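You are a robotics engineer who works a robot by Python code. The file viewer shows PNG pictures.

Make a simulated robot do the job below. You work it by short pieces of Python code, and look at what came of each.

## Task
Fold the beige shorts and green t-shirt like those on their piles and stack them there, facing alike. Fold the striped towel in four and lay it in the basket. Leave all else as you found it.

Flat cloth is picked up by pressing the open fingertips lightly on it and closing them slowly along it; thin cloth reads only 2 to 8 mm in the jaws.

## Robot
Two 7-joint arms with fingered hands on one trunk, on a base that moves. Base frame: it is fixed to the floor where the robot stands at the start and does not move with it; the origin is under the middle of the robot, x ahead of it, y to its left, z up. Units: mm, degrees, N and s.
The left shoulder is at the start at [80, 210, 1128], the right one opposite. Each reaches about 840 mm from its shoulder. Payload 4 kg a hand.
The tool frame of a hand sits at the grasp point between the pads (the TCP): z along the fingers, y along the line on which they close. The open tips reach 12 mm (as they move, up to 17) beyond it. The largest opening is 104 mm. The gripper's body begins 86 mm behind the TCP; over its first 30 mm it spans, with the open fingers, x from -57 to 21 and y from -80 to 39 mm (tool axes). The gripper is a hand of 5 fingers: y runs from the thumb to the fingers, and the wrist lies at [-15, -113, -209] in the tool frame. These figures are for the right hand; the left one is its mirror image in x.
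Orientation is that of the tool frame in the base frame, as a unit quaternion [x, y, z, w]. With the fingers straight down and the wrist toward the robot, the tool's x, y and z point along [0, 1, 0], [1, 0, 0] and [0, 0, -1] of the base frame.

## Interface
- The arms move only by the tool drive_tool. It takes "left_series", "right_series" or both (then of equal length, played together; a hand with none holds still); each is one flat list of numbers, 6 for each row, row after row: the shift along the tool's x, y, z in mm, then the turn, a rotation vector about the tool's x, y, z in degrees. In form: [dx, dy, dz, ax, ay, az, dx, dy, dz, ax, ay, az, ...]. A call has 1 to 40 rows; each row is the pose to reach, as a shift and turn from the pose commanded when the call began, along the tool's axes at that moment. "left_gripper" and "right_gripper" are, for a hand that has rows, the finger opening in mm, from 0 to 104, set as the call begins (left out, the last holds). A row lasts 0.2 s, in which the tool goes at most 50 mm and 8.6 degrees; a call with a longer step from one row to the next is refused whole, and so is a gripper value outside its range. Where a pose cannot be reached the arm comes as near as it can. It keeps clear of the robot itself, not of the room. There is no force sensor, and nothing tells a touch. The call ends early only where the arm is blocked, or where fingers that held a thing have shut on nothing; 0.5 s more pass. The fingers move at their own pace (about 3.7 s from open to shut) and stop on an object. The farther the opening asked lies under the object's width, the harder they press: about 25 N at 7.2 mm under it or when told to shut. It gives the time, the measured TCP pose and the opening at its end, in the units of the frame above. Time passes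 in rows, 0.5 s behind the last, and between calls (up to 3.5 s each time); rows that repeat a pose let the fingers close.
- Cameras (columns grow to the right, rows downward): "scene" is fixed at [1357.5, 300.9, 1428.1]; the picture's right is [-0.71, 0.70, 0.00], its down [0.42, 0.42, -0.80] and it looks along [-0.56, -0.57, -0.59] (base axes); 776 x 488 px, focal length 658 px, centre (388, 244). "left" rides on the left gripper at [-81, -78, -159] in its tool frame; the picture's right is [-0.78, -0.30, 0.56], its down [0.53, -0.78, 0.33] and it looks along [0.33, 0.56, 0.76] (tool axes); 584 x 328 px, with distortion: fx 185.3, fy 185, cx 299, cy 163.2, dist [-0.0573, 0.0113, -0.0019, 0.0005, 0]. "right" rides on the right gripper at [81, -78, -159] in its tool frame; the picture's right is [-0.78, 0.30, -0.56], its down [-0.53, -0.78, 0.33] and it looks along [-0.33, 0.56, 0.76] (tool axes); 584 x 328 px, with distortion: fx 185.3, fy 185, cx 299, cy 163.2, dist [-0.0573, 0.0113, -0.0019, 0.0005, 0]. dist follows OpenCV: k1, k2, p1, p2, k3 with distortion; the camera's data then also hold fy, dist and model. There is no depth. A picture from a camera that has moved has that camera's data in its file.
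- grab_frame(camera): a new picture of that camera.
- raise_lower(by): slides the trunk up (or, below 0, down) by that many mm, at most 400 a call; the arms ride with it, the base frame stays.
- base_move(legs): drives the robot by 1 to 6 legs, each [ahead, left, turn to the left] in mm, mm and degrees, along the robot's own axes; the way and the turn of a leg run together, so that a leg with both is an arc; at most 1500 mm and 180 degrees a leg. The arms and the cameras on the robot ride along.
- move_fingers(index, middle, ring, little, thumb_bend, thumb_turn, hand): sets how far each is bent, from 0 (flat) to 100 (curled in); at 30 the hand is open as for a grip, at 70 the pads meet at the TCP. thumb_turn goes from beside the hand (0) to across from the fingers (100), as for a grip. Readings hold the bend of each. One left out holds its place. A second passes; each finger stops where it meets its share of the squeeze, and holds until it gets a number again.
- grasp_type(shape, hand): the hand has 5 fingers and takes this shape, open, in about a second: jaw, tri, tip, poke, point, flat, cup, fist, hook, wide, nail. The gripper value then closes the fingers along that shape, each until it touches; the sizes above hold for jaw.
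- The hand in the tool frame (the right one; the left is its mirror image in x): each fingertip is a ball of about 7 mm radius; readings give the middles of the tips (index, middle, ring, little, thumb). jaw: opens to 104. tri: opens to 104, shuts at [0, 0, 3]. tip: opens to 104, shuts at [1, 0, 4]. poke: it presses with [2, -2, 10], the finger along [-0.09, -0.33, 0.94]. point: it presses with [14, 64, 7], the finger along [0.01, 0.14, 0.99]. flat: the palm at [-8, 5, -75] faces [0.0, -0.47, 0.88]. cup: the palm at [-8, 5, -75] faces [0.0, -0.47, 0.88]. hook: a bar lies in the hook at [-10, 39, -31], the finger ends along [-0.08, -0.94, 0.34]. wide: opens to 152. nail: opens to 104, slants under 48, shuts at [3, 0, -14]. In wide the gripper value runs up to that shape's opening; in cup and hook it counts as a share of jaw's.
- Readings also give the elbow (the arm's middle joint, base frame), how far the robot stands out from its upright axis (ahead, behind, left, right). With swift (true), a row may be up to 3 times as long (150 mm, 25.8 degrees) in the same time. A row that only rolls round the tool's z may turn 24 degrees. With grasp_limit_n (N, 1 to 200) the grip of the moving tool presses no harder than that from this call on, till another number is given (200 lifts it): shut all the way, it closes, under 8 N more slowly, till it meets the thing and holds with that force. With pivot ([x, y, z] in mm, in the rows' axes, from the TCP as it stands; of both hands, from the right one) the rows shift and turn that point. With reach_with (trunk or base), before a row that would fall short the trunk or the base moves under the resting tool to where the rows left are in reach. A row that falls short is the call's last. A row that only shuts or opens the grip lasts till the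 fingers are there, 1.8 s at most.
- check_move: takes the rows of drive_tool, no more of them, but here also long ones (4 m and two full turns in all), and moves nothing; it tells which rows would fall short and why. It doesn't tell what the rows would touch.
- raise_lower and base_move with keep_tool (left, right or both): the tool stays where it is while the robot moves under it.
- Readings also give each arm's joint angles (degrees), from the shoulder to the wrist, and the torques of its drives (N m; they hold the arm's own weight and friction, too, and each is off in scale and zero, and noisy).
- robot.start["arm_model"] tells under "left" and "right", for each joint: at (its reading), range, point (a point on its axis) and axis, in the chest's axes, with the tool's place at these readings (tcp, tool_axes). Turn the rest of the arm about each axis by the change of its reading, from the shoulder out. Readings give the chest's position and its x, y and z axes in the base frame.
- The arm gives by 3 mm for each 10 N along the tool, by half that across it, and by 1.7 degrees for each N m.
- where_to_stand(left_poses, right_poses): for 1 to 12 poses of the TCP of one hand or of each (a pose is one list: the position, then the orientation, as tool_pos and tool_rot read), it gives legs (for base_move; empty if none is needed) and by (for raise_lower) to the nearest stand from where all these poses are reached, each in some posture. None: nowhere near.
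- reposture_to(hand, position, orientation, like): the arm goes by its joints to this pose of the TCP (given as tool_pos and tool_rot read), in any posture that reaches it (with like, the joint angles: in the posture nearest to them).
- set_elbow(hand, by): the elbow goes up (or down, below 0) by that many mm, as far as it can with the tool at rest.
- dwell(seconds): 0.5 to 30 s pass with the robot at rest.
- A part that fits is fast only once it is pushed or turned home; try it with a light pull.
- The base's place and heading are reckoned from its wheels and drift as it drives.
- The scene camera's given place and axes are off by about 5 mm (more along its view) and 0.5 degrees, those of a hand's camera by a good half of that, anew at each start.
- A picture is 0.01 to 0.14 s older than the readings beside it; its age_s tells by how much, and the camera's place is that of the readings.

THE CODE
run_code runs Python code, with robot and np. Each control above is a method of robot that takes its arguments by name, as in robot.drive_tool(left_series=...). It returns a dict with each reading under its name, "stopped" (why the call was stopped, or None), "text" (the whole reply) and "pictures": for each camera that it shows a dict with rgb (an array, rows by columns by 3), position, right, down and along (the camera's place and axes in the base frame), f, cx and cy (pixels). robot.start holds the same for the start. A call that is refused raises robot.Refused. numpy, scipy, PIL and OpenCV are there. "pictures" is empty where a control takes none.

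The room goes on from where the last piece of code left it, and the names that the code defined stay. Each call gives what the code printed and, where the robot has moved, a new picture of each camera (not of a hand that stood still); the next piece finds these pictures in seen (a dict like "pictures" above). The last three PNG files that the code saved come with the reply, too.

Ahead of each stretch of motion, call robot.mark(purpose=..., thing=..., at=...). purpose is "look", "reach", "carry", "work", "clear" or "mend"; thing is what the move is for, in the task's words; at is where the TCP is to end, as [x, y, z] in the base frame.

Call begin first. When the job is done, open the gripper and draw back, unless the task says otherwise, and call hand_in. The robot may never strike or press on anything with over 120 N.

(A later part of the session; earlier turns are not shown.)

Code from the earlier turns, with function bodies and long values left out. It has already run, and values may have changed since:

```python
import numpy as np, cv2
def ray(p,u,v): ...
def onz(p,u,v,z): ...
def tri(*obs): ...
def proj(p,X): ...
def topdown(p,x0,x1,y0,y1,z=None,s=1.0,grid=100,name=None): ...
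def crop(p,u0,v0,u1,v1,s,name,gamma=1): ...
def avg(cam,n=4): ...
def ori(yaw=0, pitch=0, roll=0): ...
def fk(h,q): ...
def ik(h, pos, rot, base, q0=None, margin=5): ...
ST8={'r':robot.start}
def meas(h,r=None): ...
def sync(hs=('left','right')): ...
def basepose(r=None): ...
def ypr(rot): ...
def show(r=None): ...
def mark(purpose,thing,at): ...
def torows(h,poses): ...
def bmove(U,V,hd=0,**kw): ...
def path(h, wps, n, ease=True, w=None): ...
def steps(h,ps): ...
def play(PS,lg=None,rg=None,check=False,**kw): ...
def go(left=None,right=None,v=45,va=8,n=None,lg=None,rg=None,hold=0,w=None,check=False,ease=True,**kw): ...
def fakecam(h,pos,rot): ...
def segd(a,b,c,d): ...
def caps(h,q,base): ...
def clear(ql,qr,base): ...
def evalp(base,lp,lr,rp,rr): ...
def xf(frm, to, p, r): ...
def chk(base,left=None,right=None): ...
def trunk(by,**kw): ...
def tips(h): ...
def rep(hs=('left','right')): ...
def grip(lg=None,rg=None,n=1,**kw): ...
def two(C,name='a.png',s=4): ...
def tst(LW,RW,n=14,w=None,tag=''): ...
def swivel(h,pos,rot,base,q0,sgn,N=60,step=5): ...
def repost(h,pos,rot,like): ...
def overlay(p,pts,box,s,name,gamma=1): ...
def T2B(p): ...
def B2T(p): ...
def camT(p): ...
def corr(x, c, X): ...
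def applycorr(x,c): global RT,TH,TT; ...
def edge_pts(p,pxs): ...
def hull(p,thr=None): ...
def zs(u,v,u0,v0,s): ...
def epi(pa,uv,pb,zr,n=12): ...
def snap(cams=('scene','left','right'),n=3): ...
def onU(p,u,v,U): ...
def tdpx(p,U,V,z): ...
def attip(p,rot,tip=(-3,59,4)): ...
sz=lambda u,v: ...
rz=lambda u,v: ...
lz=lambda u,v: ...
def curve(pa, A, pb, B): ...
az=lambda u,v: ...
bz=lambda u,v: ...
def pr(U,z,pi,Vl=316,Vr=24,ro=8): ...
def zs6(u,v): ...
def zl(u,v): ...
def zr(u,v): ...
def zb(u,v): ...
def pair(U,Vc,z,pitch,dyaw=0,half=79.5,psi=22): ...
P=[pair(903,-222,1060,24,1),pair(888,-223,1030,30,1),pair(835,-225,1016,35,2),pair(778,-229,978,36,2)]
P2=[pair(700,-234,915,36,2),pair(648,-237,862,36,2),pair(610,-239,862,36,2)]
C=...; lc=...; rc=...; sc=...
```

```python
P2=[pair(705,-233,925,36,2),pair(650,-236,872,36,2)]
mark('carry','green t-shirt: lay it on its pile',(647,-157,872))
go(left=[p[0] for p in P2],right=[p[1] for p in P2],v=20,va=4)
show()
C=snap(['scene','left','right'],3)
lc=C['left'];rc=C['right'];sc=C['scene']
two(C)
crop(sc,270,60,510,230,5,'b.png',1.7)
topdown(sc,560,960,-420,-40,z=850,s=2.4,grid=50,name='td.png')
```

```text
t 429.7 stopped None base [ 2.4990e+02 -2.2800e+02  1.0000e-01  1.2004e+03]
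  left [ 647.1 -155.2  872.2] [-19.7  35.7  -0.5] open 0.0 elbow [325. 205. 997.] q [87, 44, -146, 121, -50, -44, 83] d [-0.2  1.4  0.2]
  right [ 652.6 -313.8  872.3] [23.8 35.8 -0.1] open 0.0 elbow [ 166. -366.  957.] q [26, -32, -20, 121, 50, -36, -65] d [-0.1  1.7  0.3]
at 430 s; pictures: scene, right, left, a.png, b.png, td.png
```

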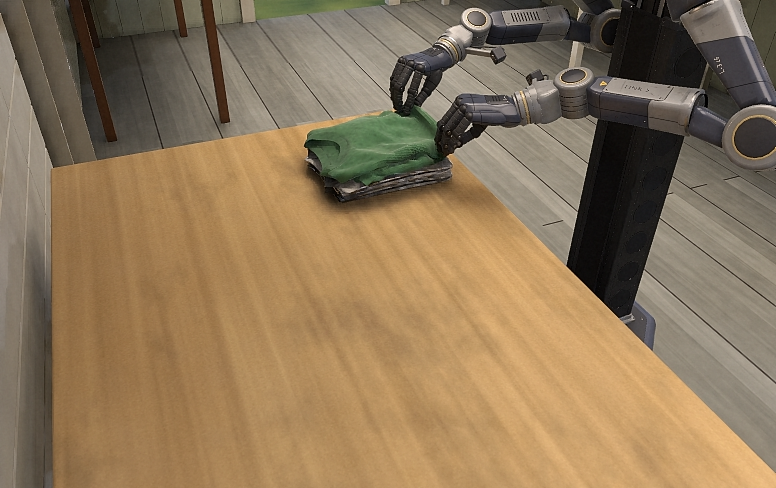

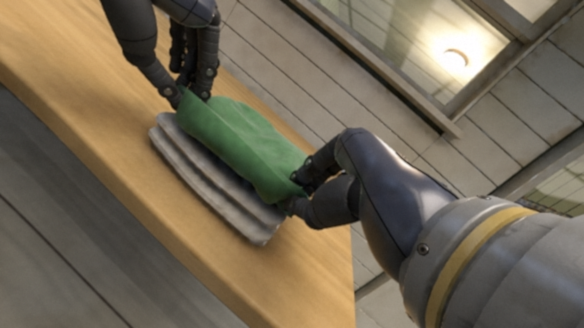

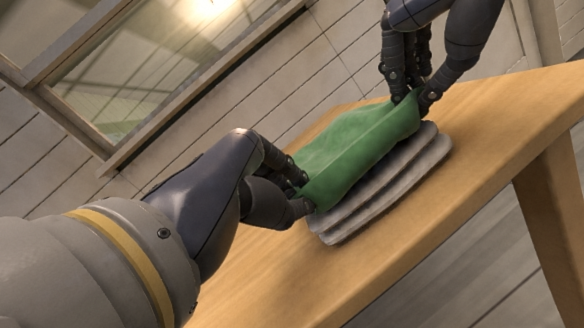

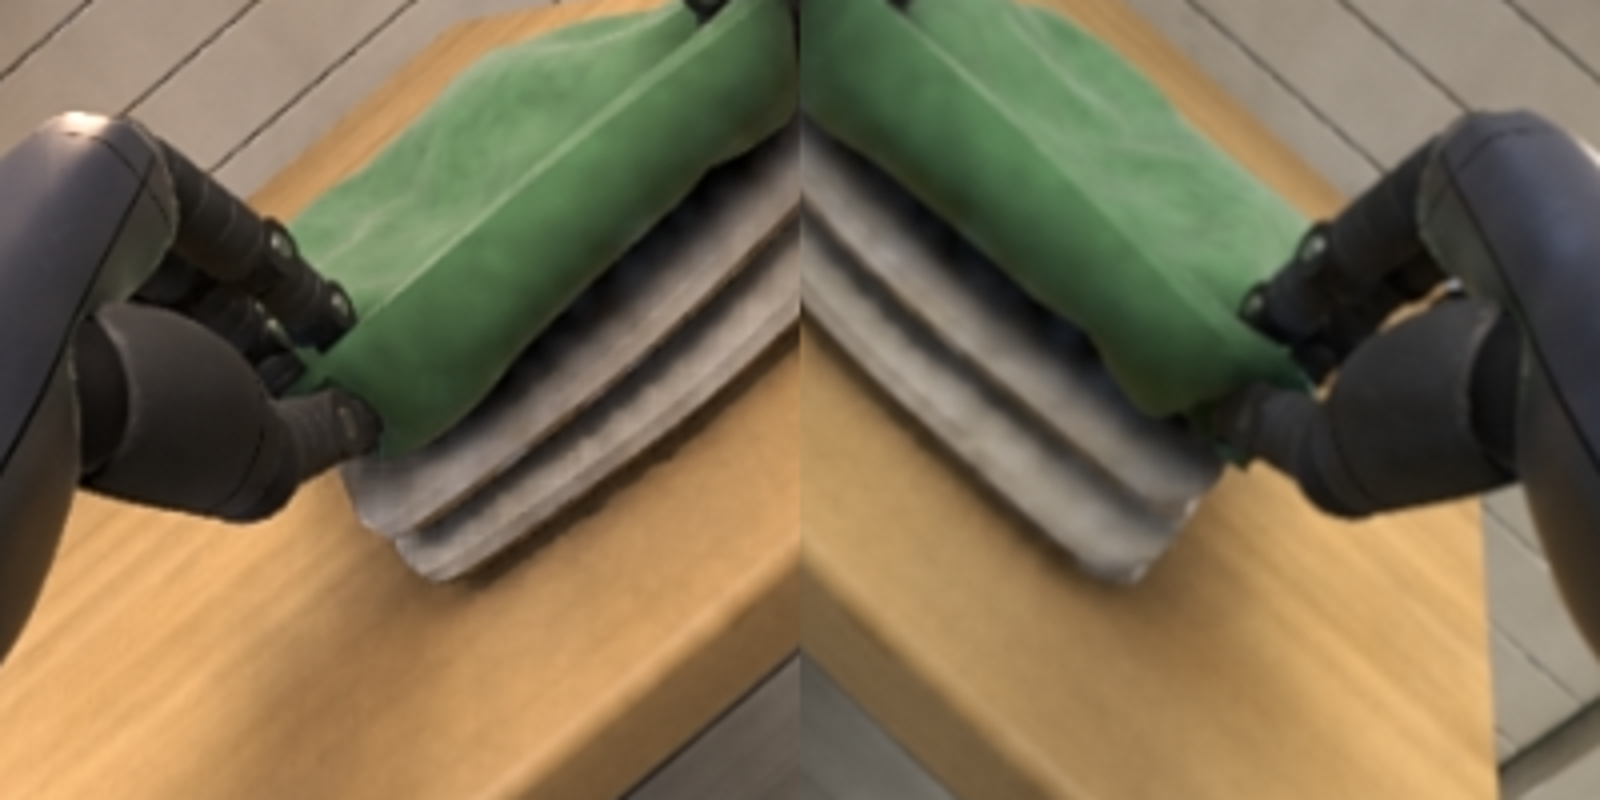

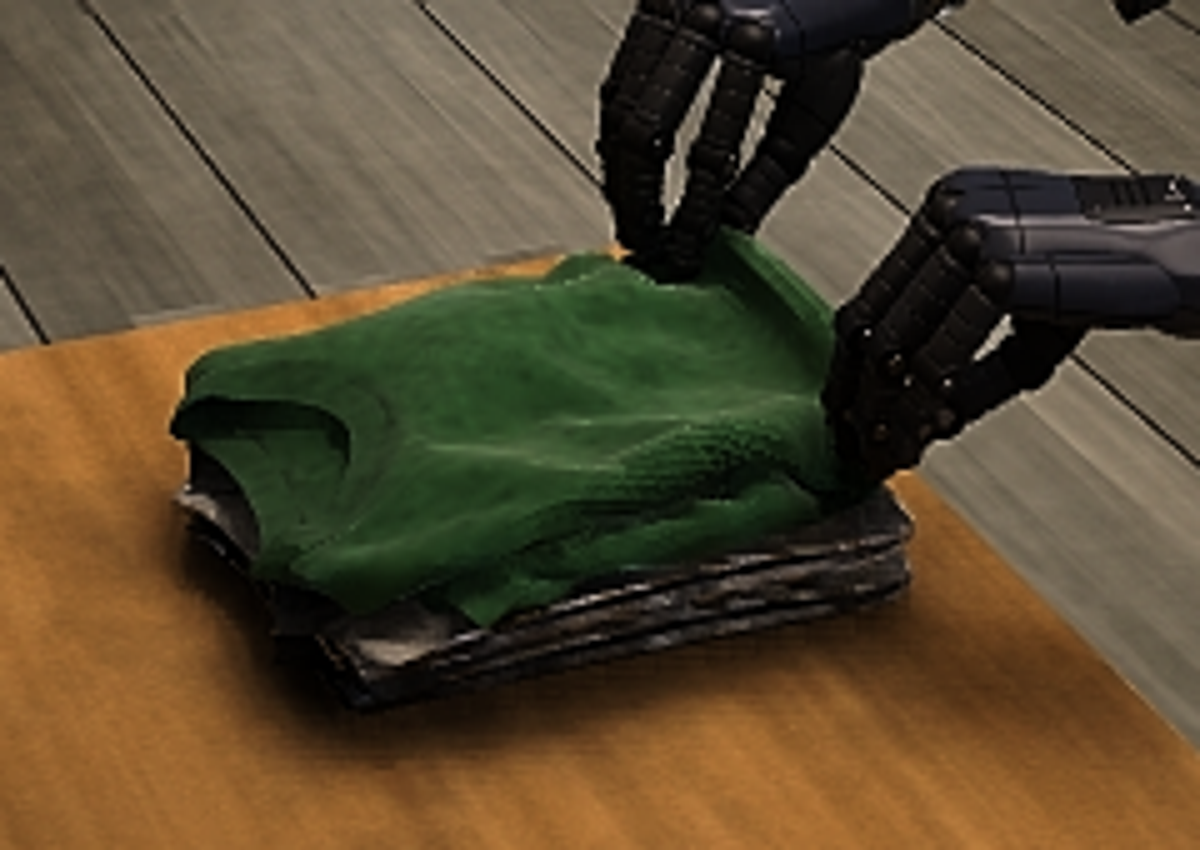

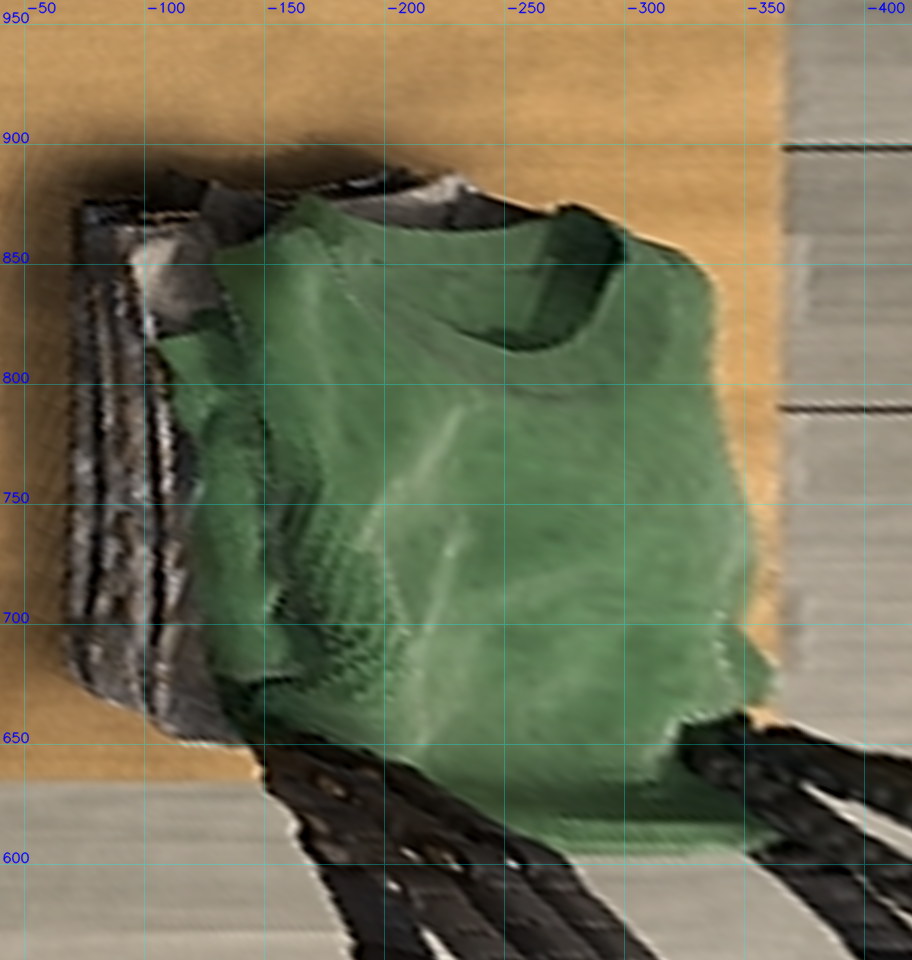

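```python
P3=[pair(645,-236,858,38,2)]
mark('carry','green t-shirt: lay it on its pile',(642,-157,858))
go(left=[p[0] for p in P3],right=[p[1] for p in P3],v=10,va=4)
mark('clear','green t-shirt: let go',(590,-150,900))
grip(26,26,n=2)
C0=snap(['left','right'],2)
P4=[pair(615,-236,864,36,2,half=84),pair(588,-236,885,30,2,half=90),pair(600,-236,950,15,0,half=100,psi=18)]
if tst([p[0] for p in P4],[p[1] for p in P4],10):
    go(left=[p[0] for p in P4],right=[p[1] for p in P4],v=25,va=5)
show()
C=snap(['scene','left','right'],3)
lc=C['left'];rc=C['right'];sc=C['scene']
two(C)
crop(sc,270,60,510,230,5,'b.png',1.7)
topdown(sc,560,960,-420,-40,z=855,s=2.4,grid=50,name='td.png')
```

```text
left hand would fall short: row 1, 2, 3, 4, 5 (row 1: joint 3 at its end (1 is at the shoulder); short by 9.0 mm and 1.0 degrees; another posture of the arm reaches the l
t 431.9 stopped None base [ 2.4990e+02 -2.2800e+02  1.0000e-01  1.2001e+03]
  left [ 644.2 -155.2  862.1] [-20.1  37.4   0. ] open 30.0 elbow [ 426.  221. 1045.] q [64, 56, -146, 118, -54, -61, 104] d [2.  1.4 4.1]
  right [ 647.  -314.   858.1] [23.9 37.9  0.2] open 26.6 elbow [ 155. -375.  961.] q [22, -34, -16, 117, 61, -33, -76] d [-0.8  1.4  0.1]
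at 432 s; pictures: scene, right, left, a.png, b.png, td.png
```

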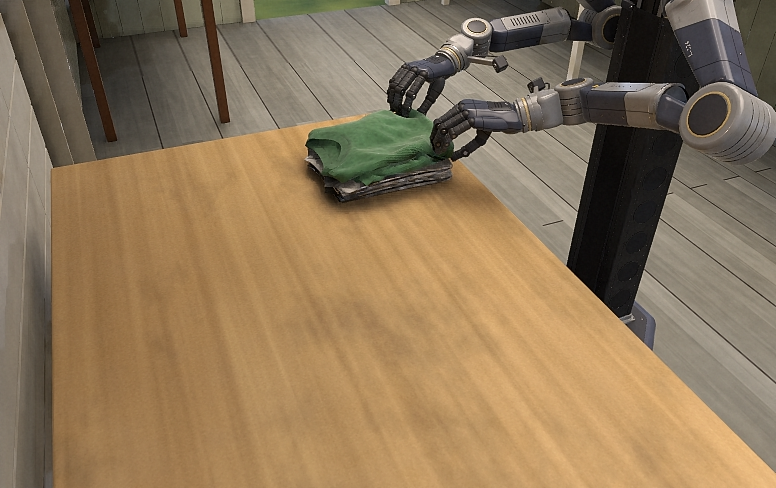

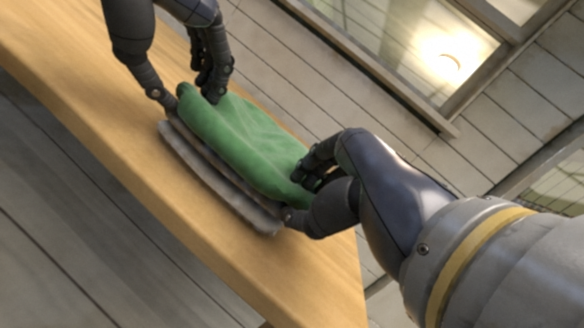

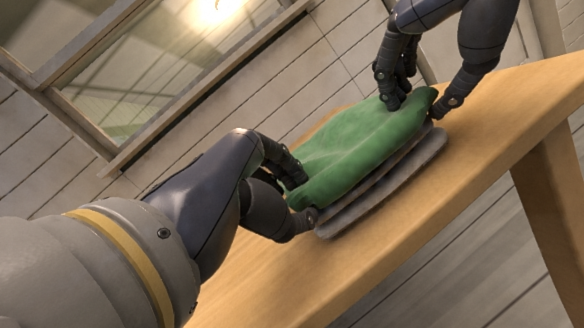

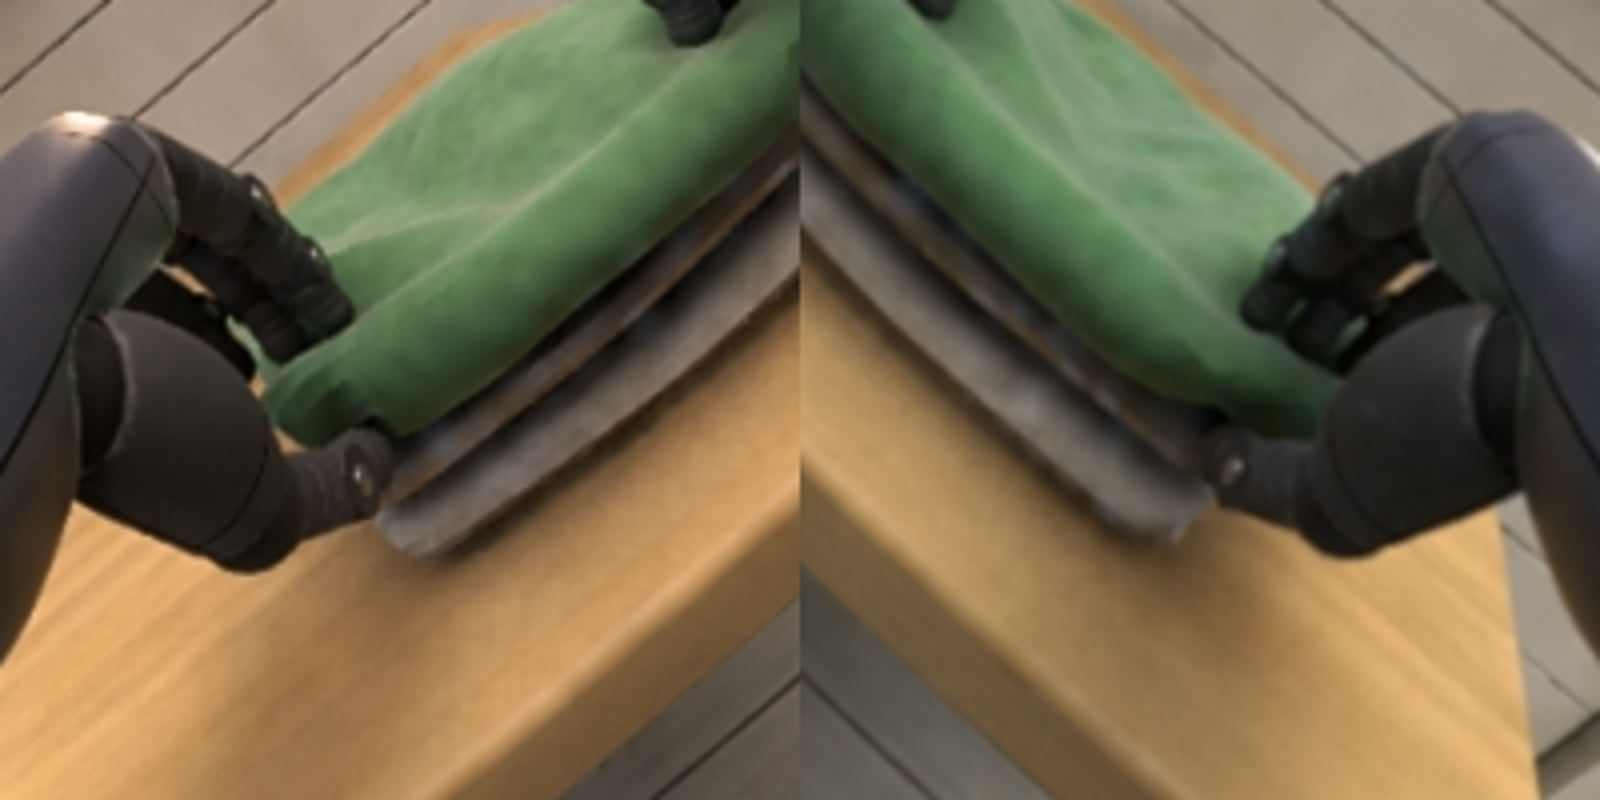

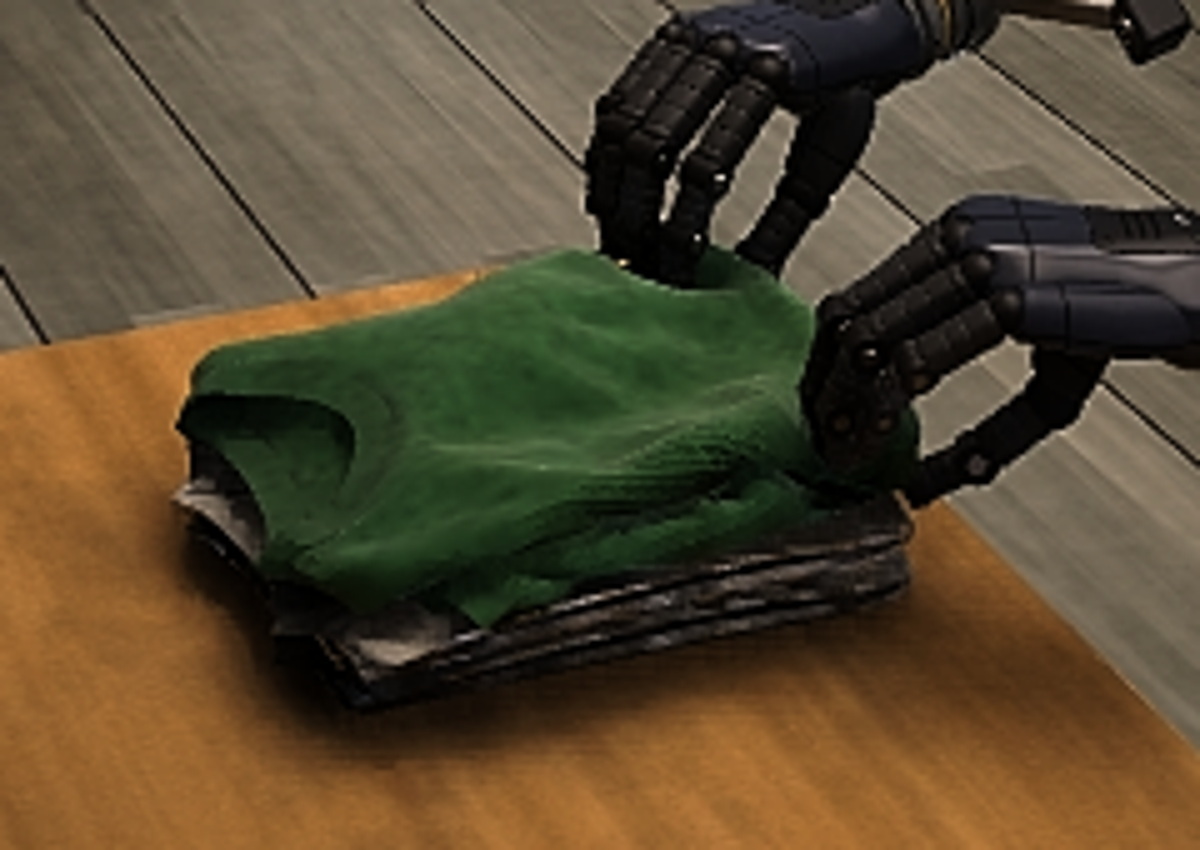

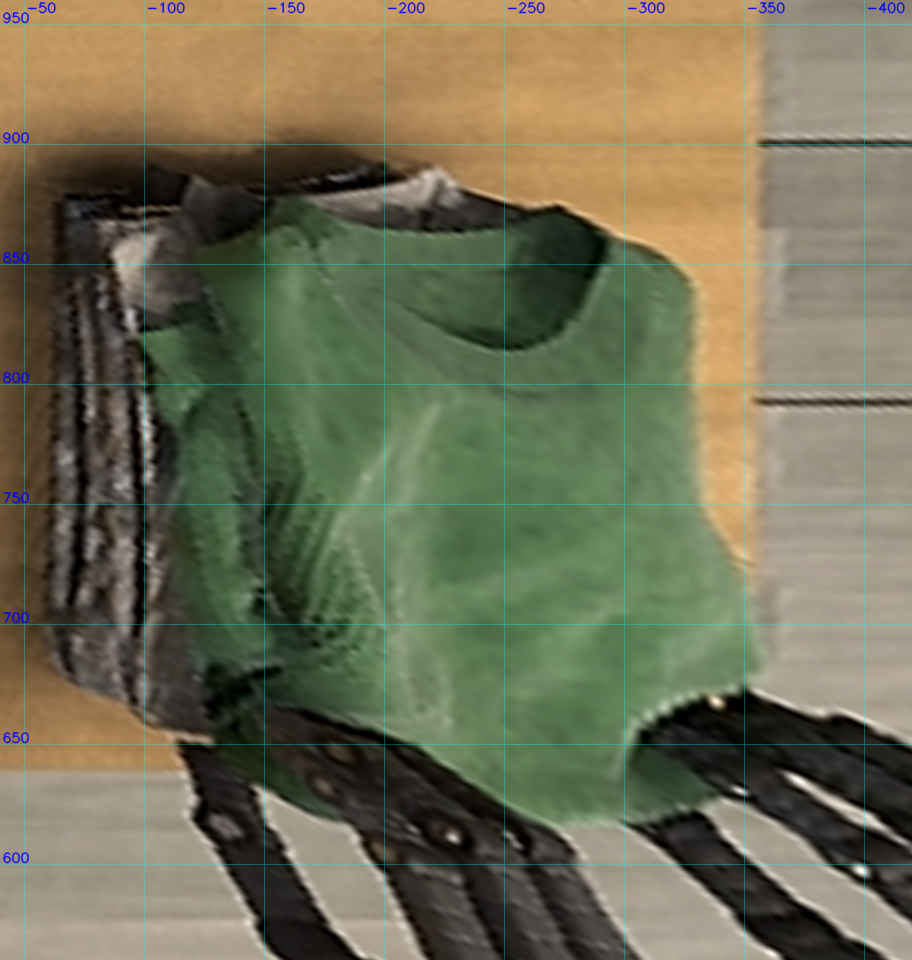

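```python
mark('clear','green t-shirt: hands off',(565,-155,862))
grip(62,62,n=2)
print(tips('left').round(0));print(tips('right').round(0))
bmove(170,-228,0)
show()
C=snap(['scene','left','right'],3)
lc=C['left'];rc=C['right'];sc=C['scene']
crop(lc,200,20,584,328,3,'l.png',1.0)
crop(rc,0,20,384,328,3,'r.png',1.0)
crop(sc,270,60,510,230,5,'b.png',1.7)
```

```text
[[ 672. -172.  881.]
 [ 677. -156.  883.]
 [ 682. -140.  885.]
 [ 682. -124.  896.]
 [ 617. -145.  837.]]
[[ 674. -295.  878.]
 [ 681. -311.  878.]
 [ 685. -328.  882.]
 [ 687. -344.  893.]
 [ 621. -326.  831.]]
t 434.8 stopped None base [ 1.6500e+02 -2.2350e+02  3.0000e-01  1.2001e+03]
  left [ 564.8 -155.4  862. ] [-20.1  37.4   0. ] open 60.2 elbow [ 346.  220. 1045.] q [64, 56, -146, 118, -54, -61, 104] d [0. 0. 0.]
  right [ 568.1 -314.2  857.7] [24.1 37.9 -0.2] open 61.6 elbow [  76. -375.  961.] q [22, -34, -16, 117, 61, -32, -76] d [0. 0. 0.]
at 435 s; pictures: scene, right, left, l.png, r.png, b.png
```

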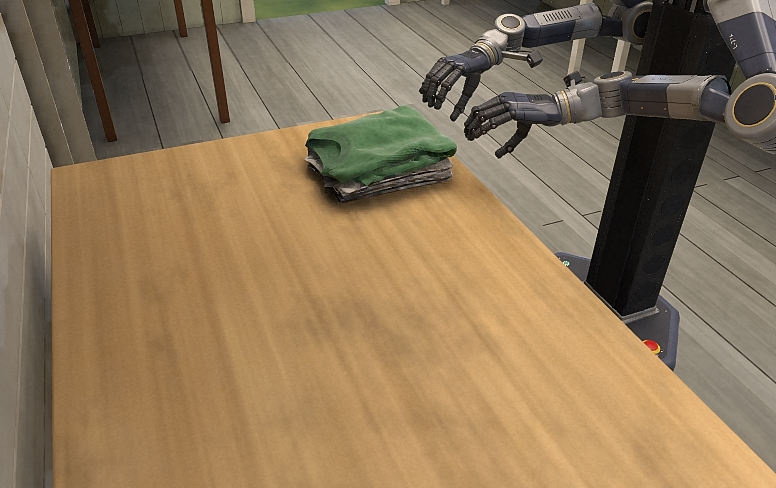

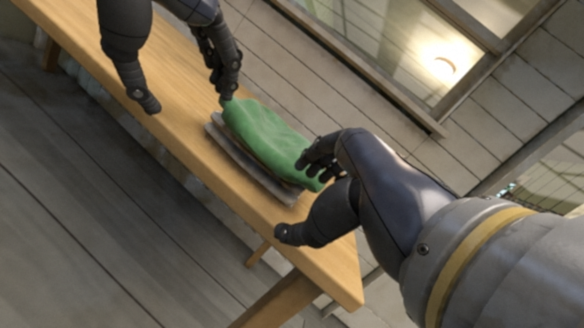

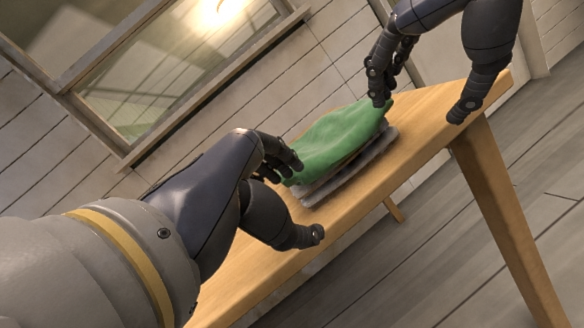

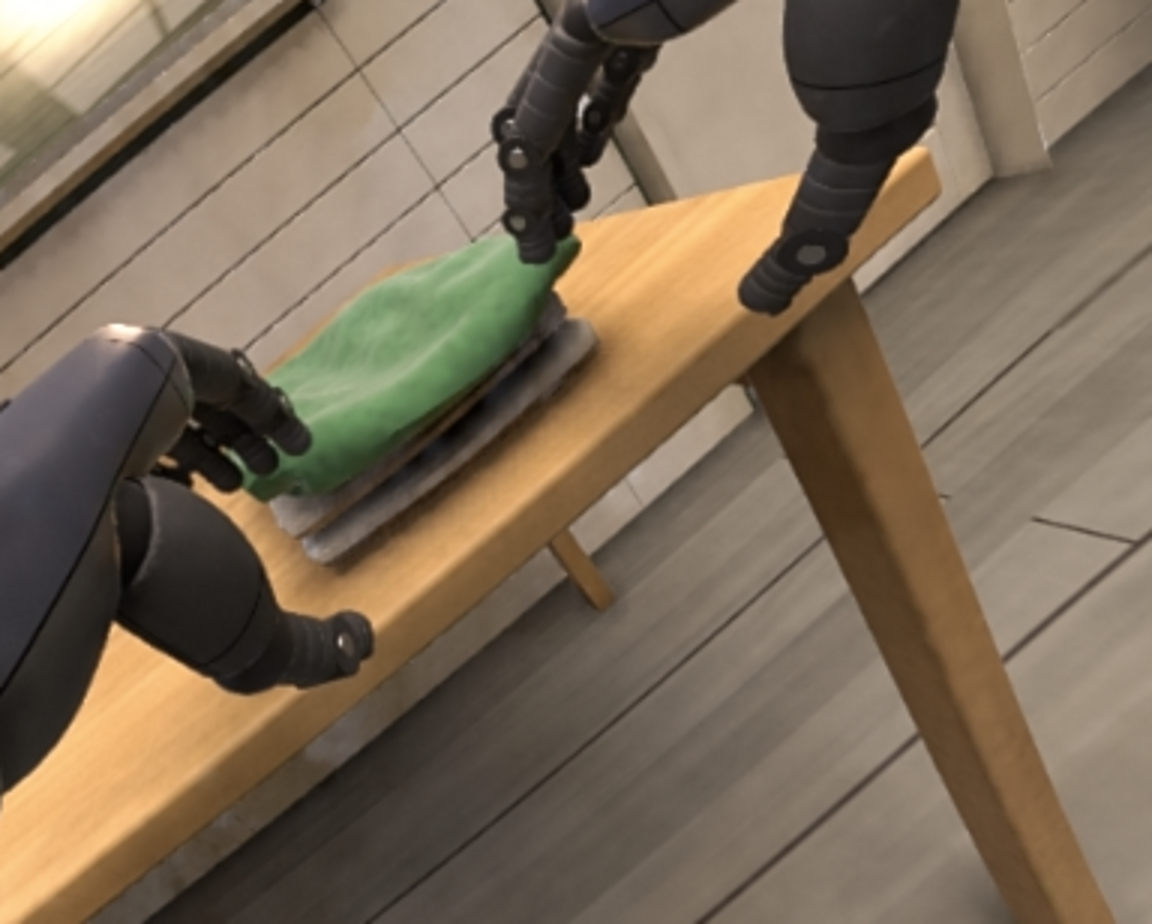

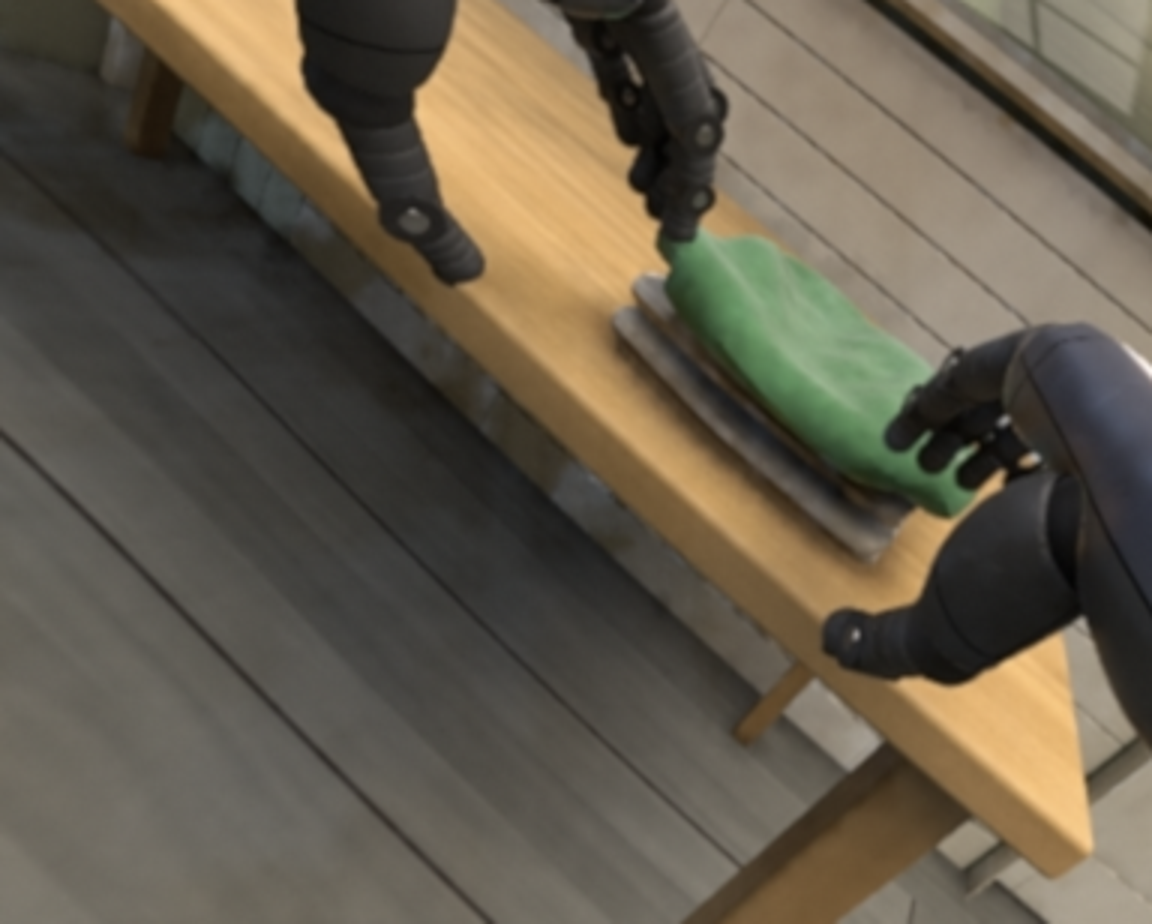

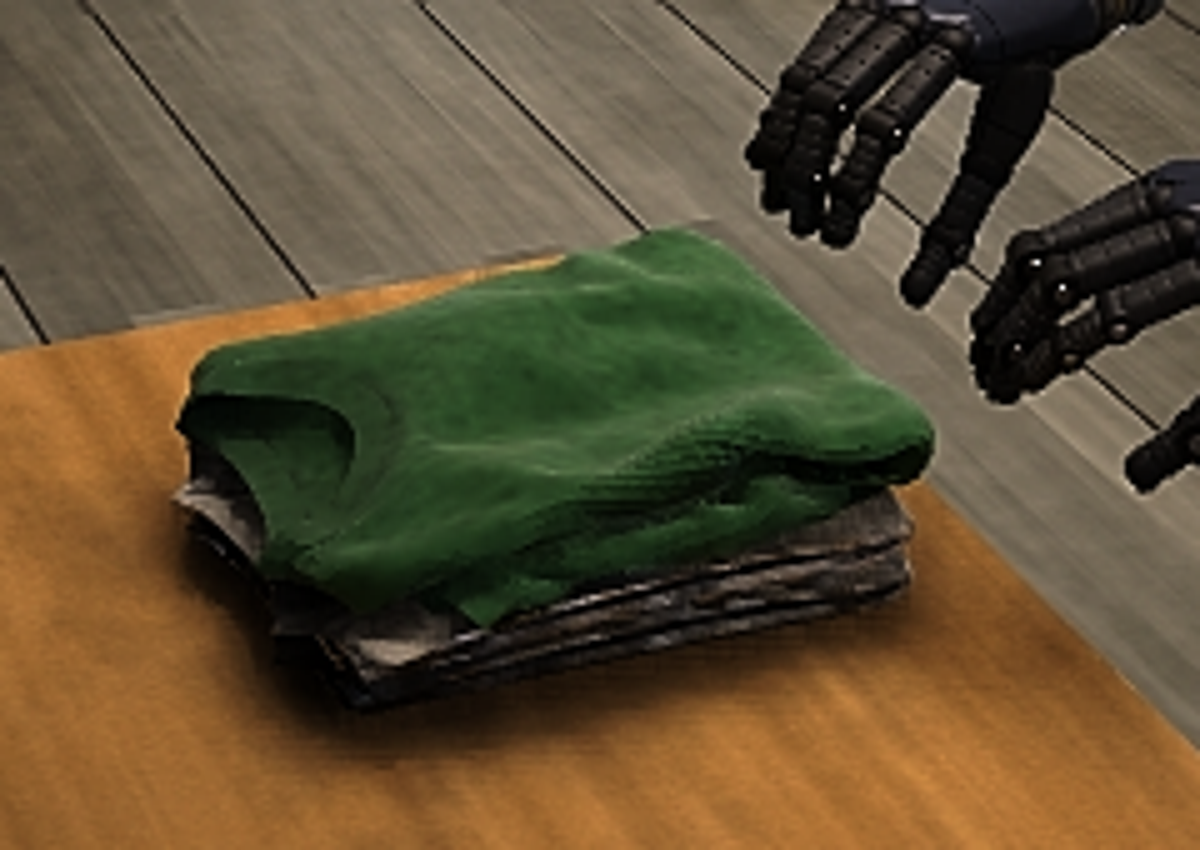

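```python
mark('reach','striped towel: arms up for the way there',(760,-70,1010))
try:
    repost('left',(760,-70,1010),ori(-12,0,0),[25,55,-50,85,35,-75,20])
except Exception as e: print('refused',e)
show()
RW=[((620,-335,940),ori(18,20,0)),((760,-385,1010),ori(12,0,0))]
if tst(None,RW,10): go(right=RW,v=45,rg=45)
show()
C=snap(['scene','left','right'],3)
lc=C['left'];rc=C['right'];sc=C['scene']
topdown(lc,570,950,-420,-50,z=860,s=2.2,grid=50,name='l.png');topdown(rc,570,950,-420,-50,z=860,s=2.2,grid=50,name='r.png')
crop(sc,270,60,510,230,5,'b.png',1.7)
```

```text
t 438.0 stopped None base [ 1.651e+02 -2.236e+02  3.000e-01  1.200e+03]
  left [ 760.2  -69.5 1010.1] [-12.2  -0.1   0.1] open 60.2 elbow [ 462.  133. 1055.] q [31, 63, -53, 88, 41, -87, 21] d [0. 0. 0.]
  right [ 568.2 -314.3  858. ] [24.  37.9 -0. ] open 61.6 elbow [  76. -375.  961.] q [22, -34, -16, 118, 62, -32, -76] d [ 0.  -0.1  0.3]
 every row is in reach
t 440.7 stopped None base [ 1.6510e+02 -2.2360e+02  3.0000e-01  1.1997e+03]
  left [ 760.6  -70.  1009.5] [-12.1  -0.1   0.2] open 60.2 elbow [ 462.  134. 1054.] q [31, 63, -53, 88, 41, -88, 22] d [ 0.4 -0.5 -0.6]
  right [ 759.9 -385.2 1010.8] [12.  -0.2 -0. ] open 43.7 elbow [ 462. -520. 1006.] q [19, 53, -30, 88, 26, -96, 9] d [-0.1 -0.2  0.8]
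at 441 s; pictures: scene, right, left, l.png, r.png, b.png
```

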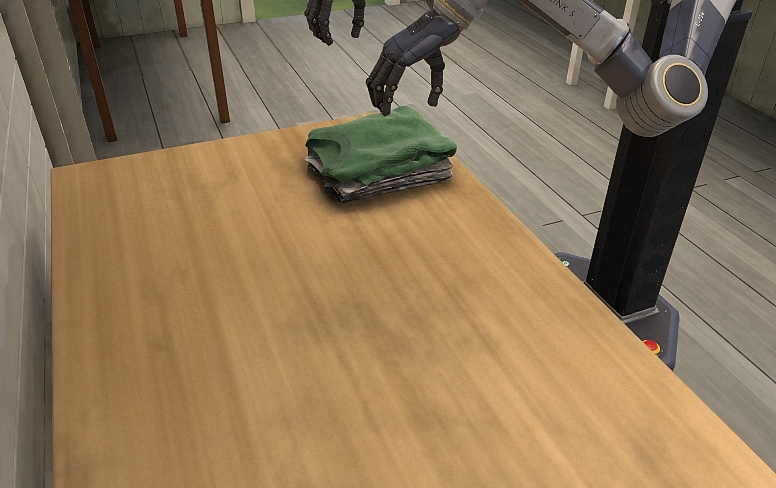

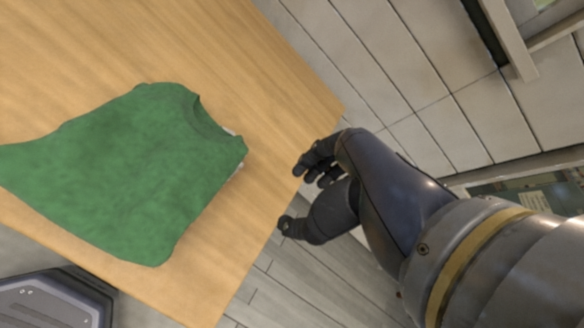

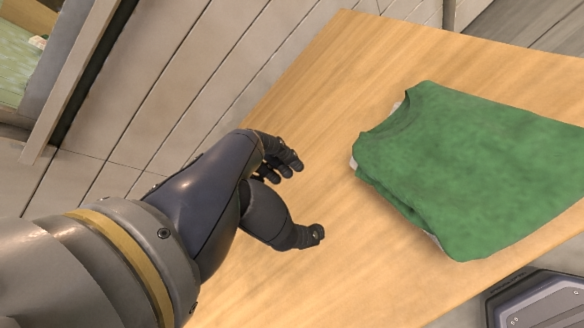

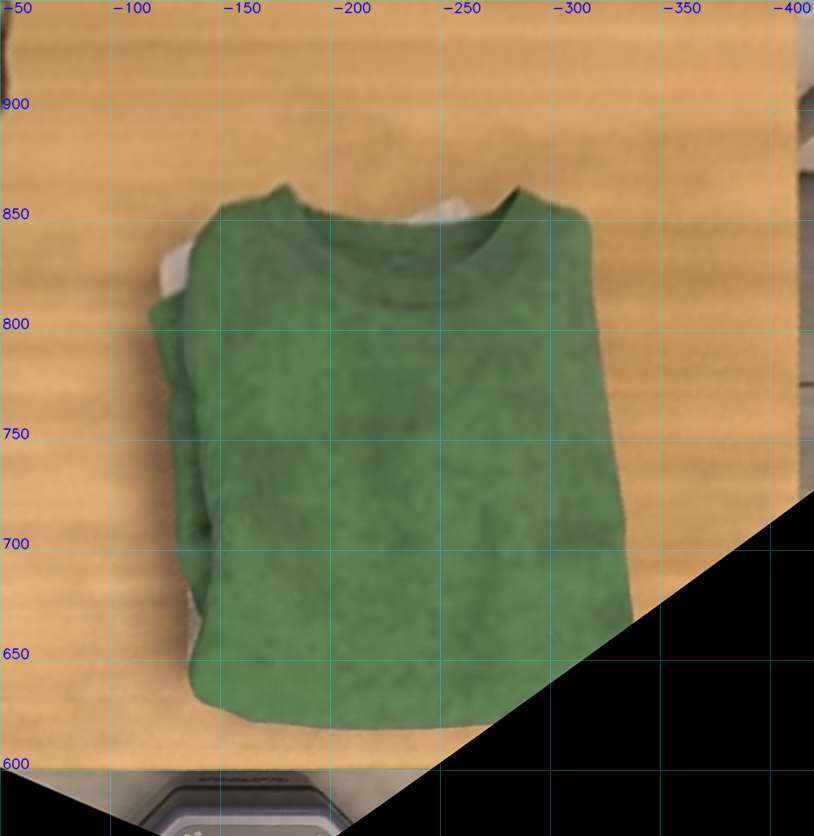

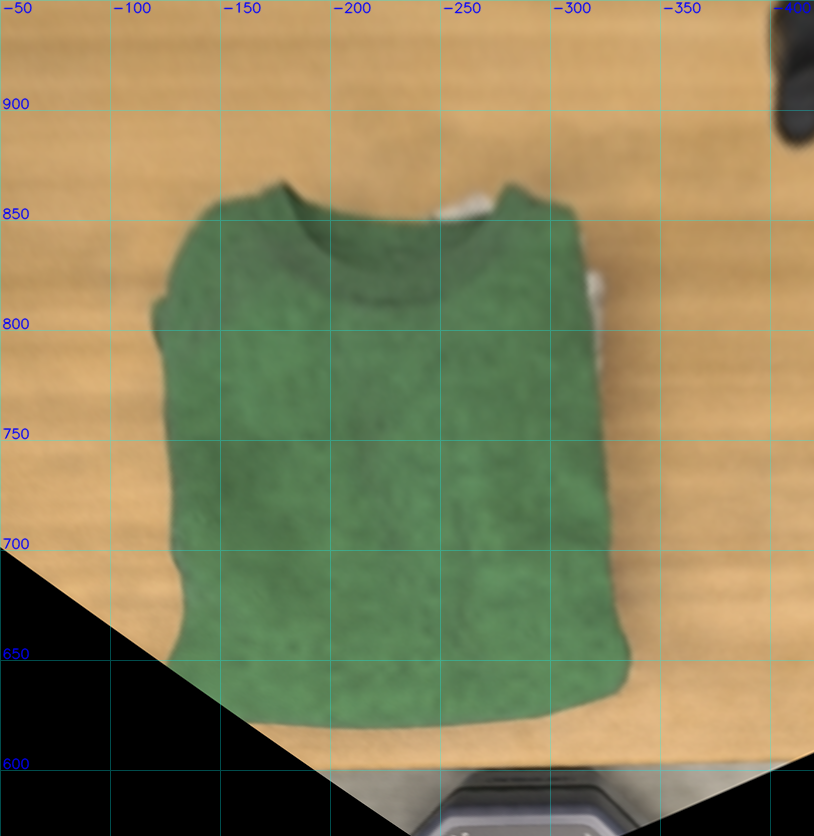

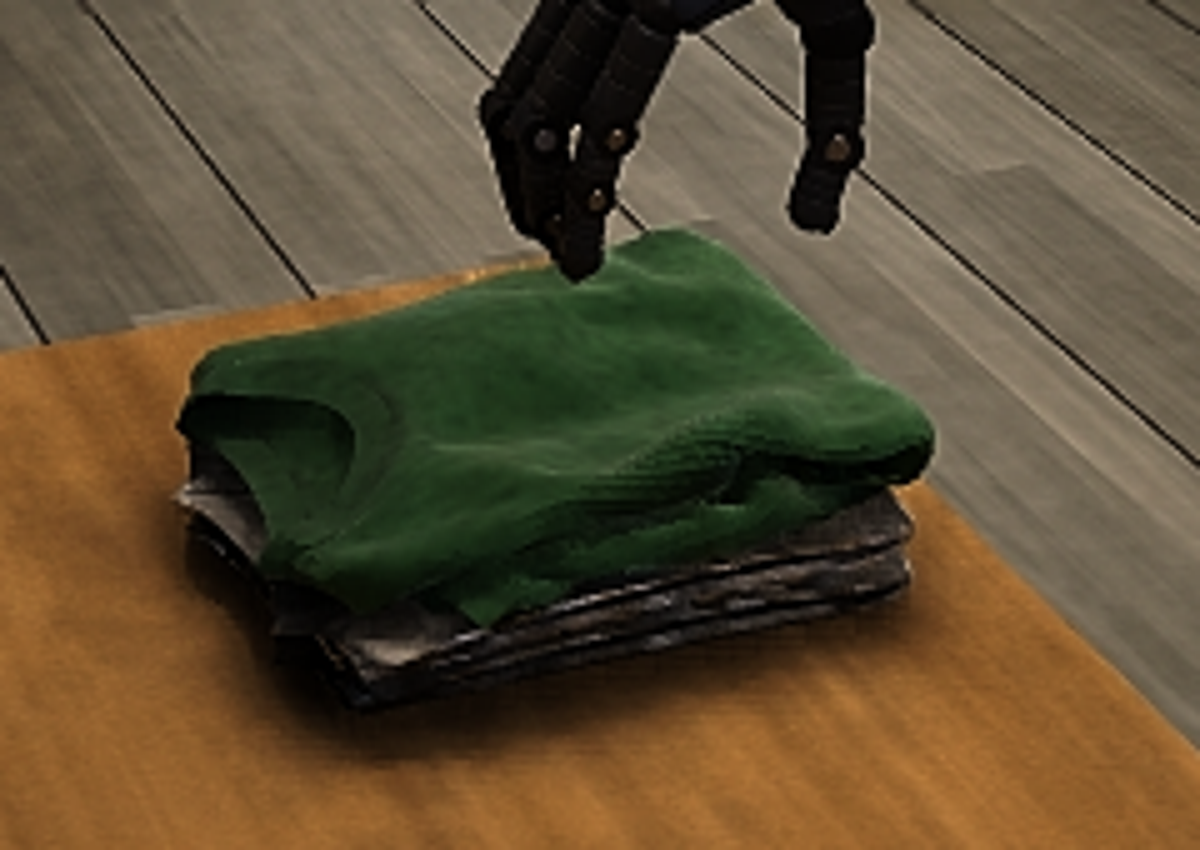

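```python
import cv2
from scipy import ndimage as ndi
def projN(p,X):
    return np.array([proj(p,x) for x in X])
# vectorised projection
def projV(p,X):
    d=X-np.array(p['position'])
    x=d@np.array(p['right']);y=d@np.array(p['down']);z=d@np.array(p['along'])
    x=x/z;y=y/z
    if p.get('dist') is not None and np.any(np.array(p.get('dist'))!=0):
        k1,k2,p1,p2,k3=p['dist'];r2=x*x+y*y;rad=1+k1*r2+k2*r2*r2+k3*r2**3
        x,y=x*rad+2*p1*x*y+p2*(r2+2*x*x),y*rad+p1*(r2+2*y*y)+2*p2*x*y
    return np.stack([p['f']*x+p['cx'],p.get('fy',p['f'])*y+p['cy']],-1)
print(projV(lc,np.array([[750.,-200,860]])),proj(lc,np.array([750.,-200,860])))
def warp(p,Us,Vs,z):
    UU,VV=np.meshgrid(Us,Vs,indexing='ij')
    uv=projV(p,np.stack([UU,VV,np.full_like(UU,z)],-1)).astype(np.float32)
    return cv2.remap(np.asarray(p['rgb']).astype(np.float32),uv[...,0],uv[...,1],cv2.INTER_LINEAR,borderValue=0)
def sweep(pa,pb,Us,Vs,zs_,win=8,hp=5):
    sc_=[]
    for z in zs_:
        a=np.log(warp(pa,Us,Vs,z).sum(-1)+5);b=np.log(warp(pb,Us,Vs,z).sum(-1)+5)
        a=ndi.gaussian_filter(a,1)-ndi.gaussian_filter(a,hp);b=ndi.gaussian_filter(b,1)-ndi.gaussian_filter(b,hp)
        g=lambda x: ndi.gaussian_filter(x,win)
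        sc_.append(g(a*b)/np.sqrt(g(a*a)*g(b*b)+1e-12))
    sc_=np.array(sc_);return np.array(zs_)[sc_.argmax(0)],sc_.max(0)
Us=np.arange(880,600,-1.5);Vs=np.arange(-110,-350,-1.5)
Z,Q=sweep(lc,rc,Us,Vs,np.arange(830,905,2.))
for U in range(820,630,-30):
    i=np.argmin(abs(Us-U));print(U,[f"{int(Z[i,np.argmin(abs(Vs-V))])}({Q[i,np.argmin(abs(Vs-V))]:.1f})" for V in range(-165,-315,-25)])
```

```text
[[419.97815488 164.33410928]] (array(419.97815488), array(164.33410928))
820 ['870(0.6)', '868(0.6)', '870(0.8)', '876(0.8)', '872(0.7)', '866(0.5)']
790 ['836(0.3)', '880(0.7)', '880(0.7)', '884(0.7)', '884(0.7)', '866(0.5)']
760 ['874(0.3)', '876(0.7)', '874(0.7)', '886(0.7)', '888(0.7)', '866(0.4)']
730 ['904(0.4)', '872(0.8)', '872(0.8)', '878(0.7)', '886(0.6)', '836(0.3)']
700 ['876(0.3)', '874(0.7)', '868(0.8)', '874(0.7)', '880(0.7)', '878(0.5)']
670 ['842(0.1)', '874(0.5)', '868(0.7)', '866(0.6)', '874(0.2)', '874(0.1)']
640 ['904(0.1)', '830(0.3)', '862(0.7)', '830(0.5)', '830(0.0)', '876(0.2)']
at 441 s; pictures: none, as the robot has not moved
```

```python
mark('work','green t-shirt: pat it flat on the pile',(738,-235,835))
r=robot.grasp_type(shape='flat',hand='left')
ST8['r']=r
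print(r['text'][:1500])
```

```text
time_s: 441.6
left_tool_pos: [695.4, -322.3, 1009.5]
left_tool_rot: [0.875, 0.483, 0.0, -0.001]
left_opening: 96.0
left_shape: flat
left_bend: [2.0, 2.0, 2.0, 6.0, 33.0, 14.0]
left_fingertips: [[-11.1, 93.5, -23.1], [10.6, 103.4, -16.1], [31.7, 95.0, -22.1], [52.8, 72.3, -31.6], [-46.2, 54.4, -45.7]]
left_joint angles: [31.1, 63.3, -52.8, 87.9, 41.3, -87.5, 21.6]
left_joint torques: [0.39, 12.09, 4.1, 3.21, -0.45, 0.92, -0.06]
left_elbow: [485.0, -28.0, 1054.0]
right_tool_pos: [586.1, -618.0, 1010.9]
right_tool_rot: [0.756, 0.655, 0.0, 0.0]
right_opening: 43.7
right_shape: jaw
right_bend: [53.0, 53.0, 52.0, 53.0, 53.0, 100.0]
right_fingertips: [[6.0, 29.2, 4.1], [-10.7, 30.6, 3.9], [-27.7, 31.3, 0.3], [-43.1, 31.6, -11.8], [0.3, -30.9, 2.4]]
right_joint angles: [18.9, 53.2, -30.2, 88.5, 25.7, -96.1, 9.1]
right_joint torques: [0.55, 13.49, 1.76, 4.27, -0.17, 0.71, -0.16]
right_elbow: [260.0, -642.0, 1006.0]
trunk travel left (down, up): [-575.0, 265.0]
robot x, y, heading: [83.3, -261.3, -19.9]
stands out: [710.0, 270.0, 440.0, 360.0]
chest position: [87.2, -266.2, 1199.7]
chest axes: [[0.9401, -0.3408, -0.0032], [0.3408, 0.9401, -0.0001], [0.003, -0.001, 1.0]]
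at 442 s; pictures: scene, left
```

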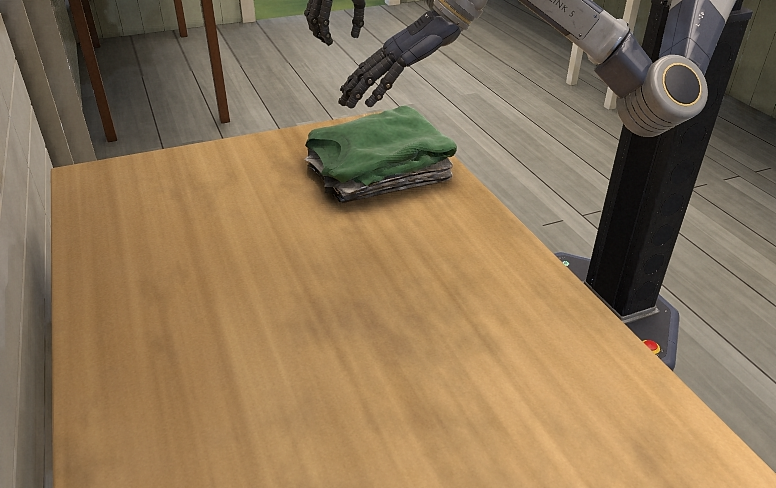

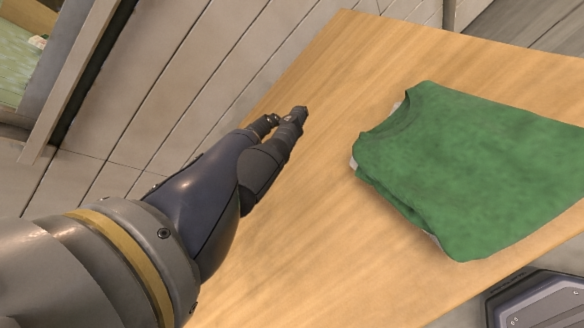

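```python
LW=[((745,-190,900),ori(-6,24,0)),((738,-232,835),ori(-2,30,0))]
LW2=[((738,-232,781),ori(-2,30,0))]
if tst(LW+LW2,None,14):
    go(left=LW,v=40)
    mark('work','green t-shirt: pat it flat on the pile',(738,-232,781))
    go(left=LW2,v=14,hold=2)
    show()
    C1=snap(['scene'],2)
    mark('clear','green t-shirt: hand off',(760,-70,1010))
    go(left=[((738,-228,850),ori(-2,28,0)),((760,-70,1010),ori(-12,0,0))],v=45)
    show()
    C=snap(['scene','left','right'],3)
    lc=C['left'];rc=C['right'];sc=C['scene']
    crop(C1['scene'],270,60,510,230,5,'a.png',1.7)
    crop(sc,270,60,510,230,5,'b.png',1.7)
    topdown(lc,570,950,-420,-50,z=860,s=2.2,grid=50,name='l.png')
    Z2,Q2=sweep(lc,rc,Us,Vs,np.arange(830,905,2.))
    for U in range(820,630,-30):
        i=np.argmin(abs(Us-U));print(U,[f"{int(Z2[i,np.argmin(abs(Vs-V))])}({Q2[i,np.argmin(abs(Vs-V))]:.1f})" for V in range(-165,-315,-25)])
```

```text
every row is in reach
t 446.4 stopped None base [ 1.651e+02 -2.236e+02  3.000e-01  1.200e+03]
  left [ 739.5 -233.9  790.9] [-1.8 30.4 -0.8] open 96.0 elbow [361.  35. 927.] q [15, 26, -73, 75, -41, -51, 80] d [ 1.5 -1.9  9.9]
  right [ 759.1 -385.7 1010.9] [12. -0.  0.] open 43.7 elbow [ 462. -520. 1007.] q [19, 53, -30, 88, 26, -96, 9] d [-0.9 -0.7  0.9]
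t 449.4 stopped None base [ 1.6510e+02 -2.2360e+02  3.0000e-01  1.1999e+03]
  left [ 760.   -71.1 1009.5] [-11.7   0.1  -0.2] open 96.0 elbow [ 462.  120. 1041.] q [29, 60, -48, 88, 38, -90, 20] d [ 0.  -1.1 -0.5]
  right [ 759.7 -384.7 1010.3] [12.  -0.2 -0. ] open 43.7 elbow [ 462. -519. 1006.] q [19, 53, -30, 89, 26, -96, 9] d [-0.3  0.3  0.3]
820 ['870(0.7)', '868(0.6)', '868(0.8)', '876(0.8)', '872(0.8)', '868(0.5)']
790 ['876(0.3)', '872(0.7)', '872(0.7)', '878(0.7)', '880(0.8)', '868(0.4)']
760 ['874(0.4)', '872(0.8)', '874(0.6)', '882(0.7)', '880(0.7)', '876(0.4)']
730 ['874(0.3)', '872(0.8)', '874(0.8)', '878(0.7)', '878(0.6)', '876(0.5)']
700 ['874(0.3)', '872(0.7)', '870(0.8)', '872(0.8)', '874(0.7)', '876(0.6)']
670 ['872(0.1)', '872(0.6)', '866(0.7)', '864(0.6)', '870(0.3)', '876(0.1)']
640 ['898(0.2)', '830(0.3)', '858(0.8)', '830(0.5)', '830(0.1)', '900(0.1)']
at 449 s; pictures: scene, a.png, b.png, l.png
```

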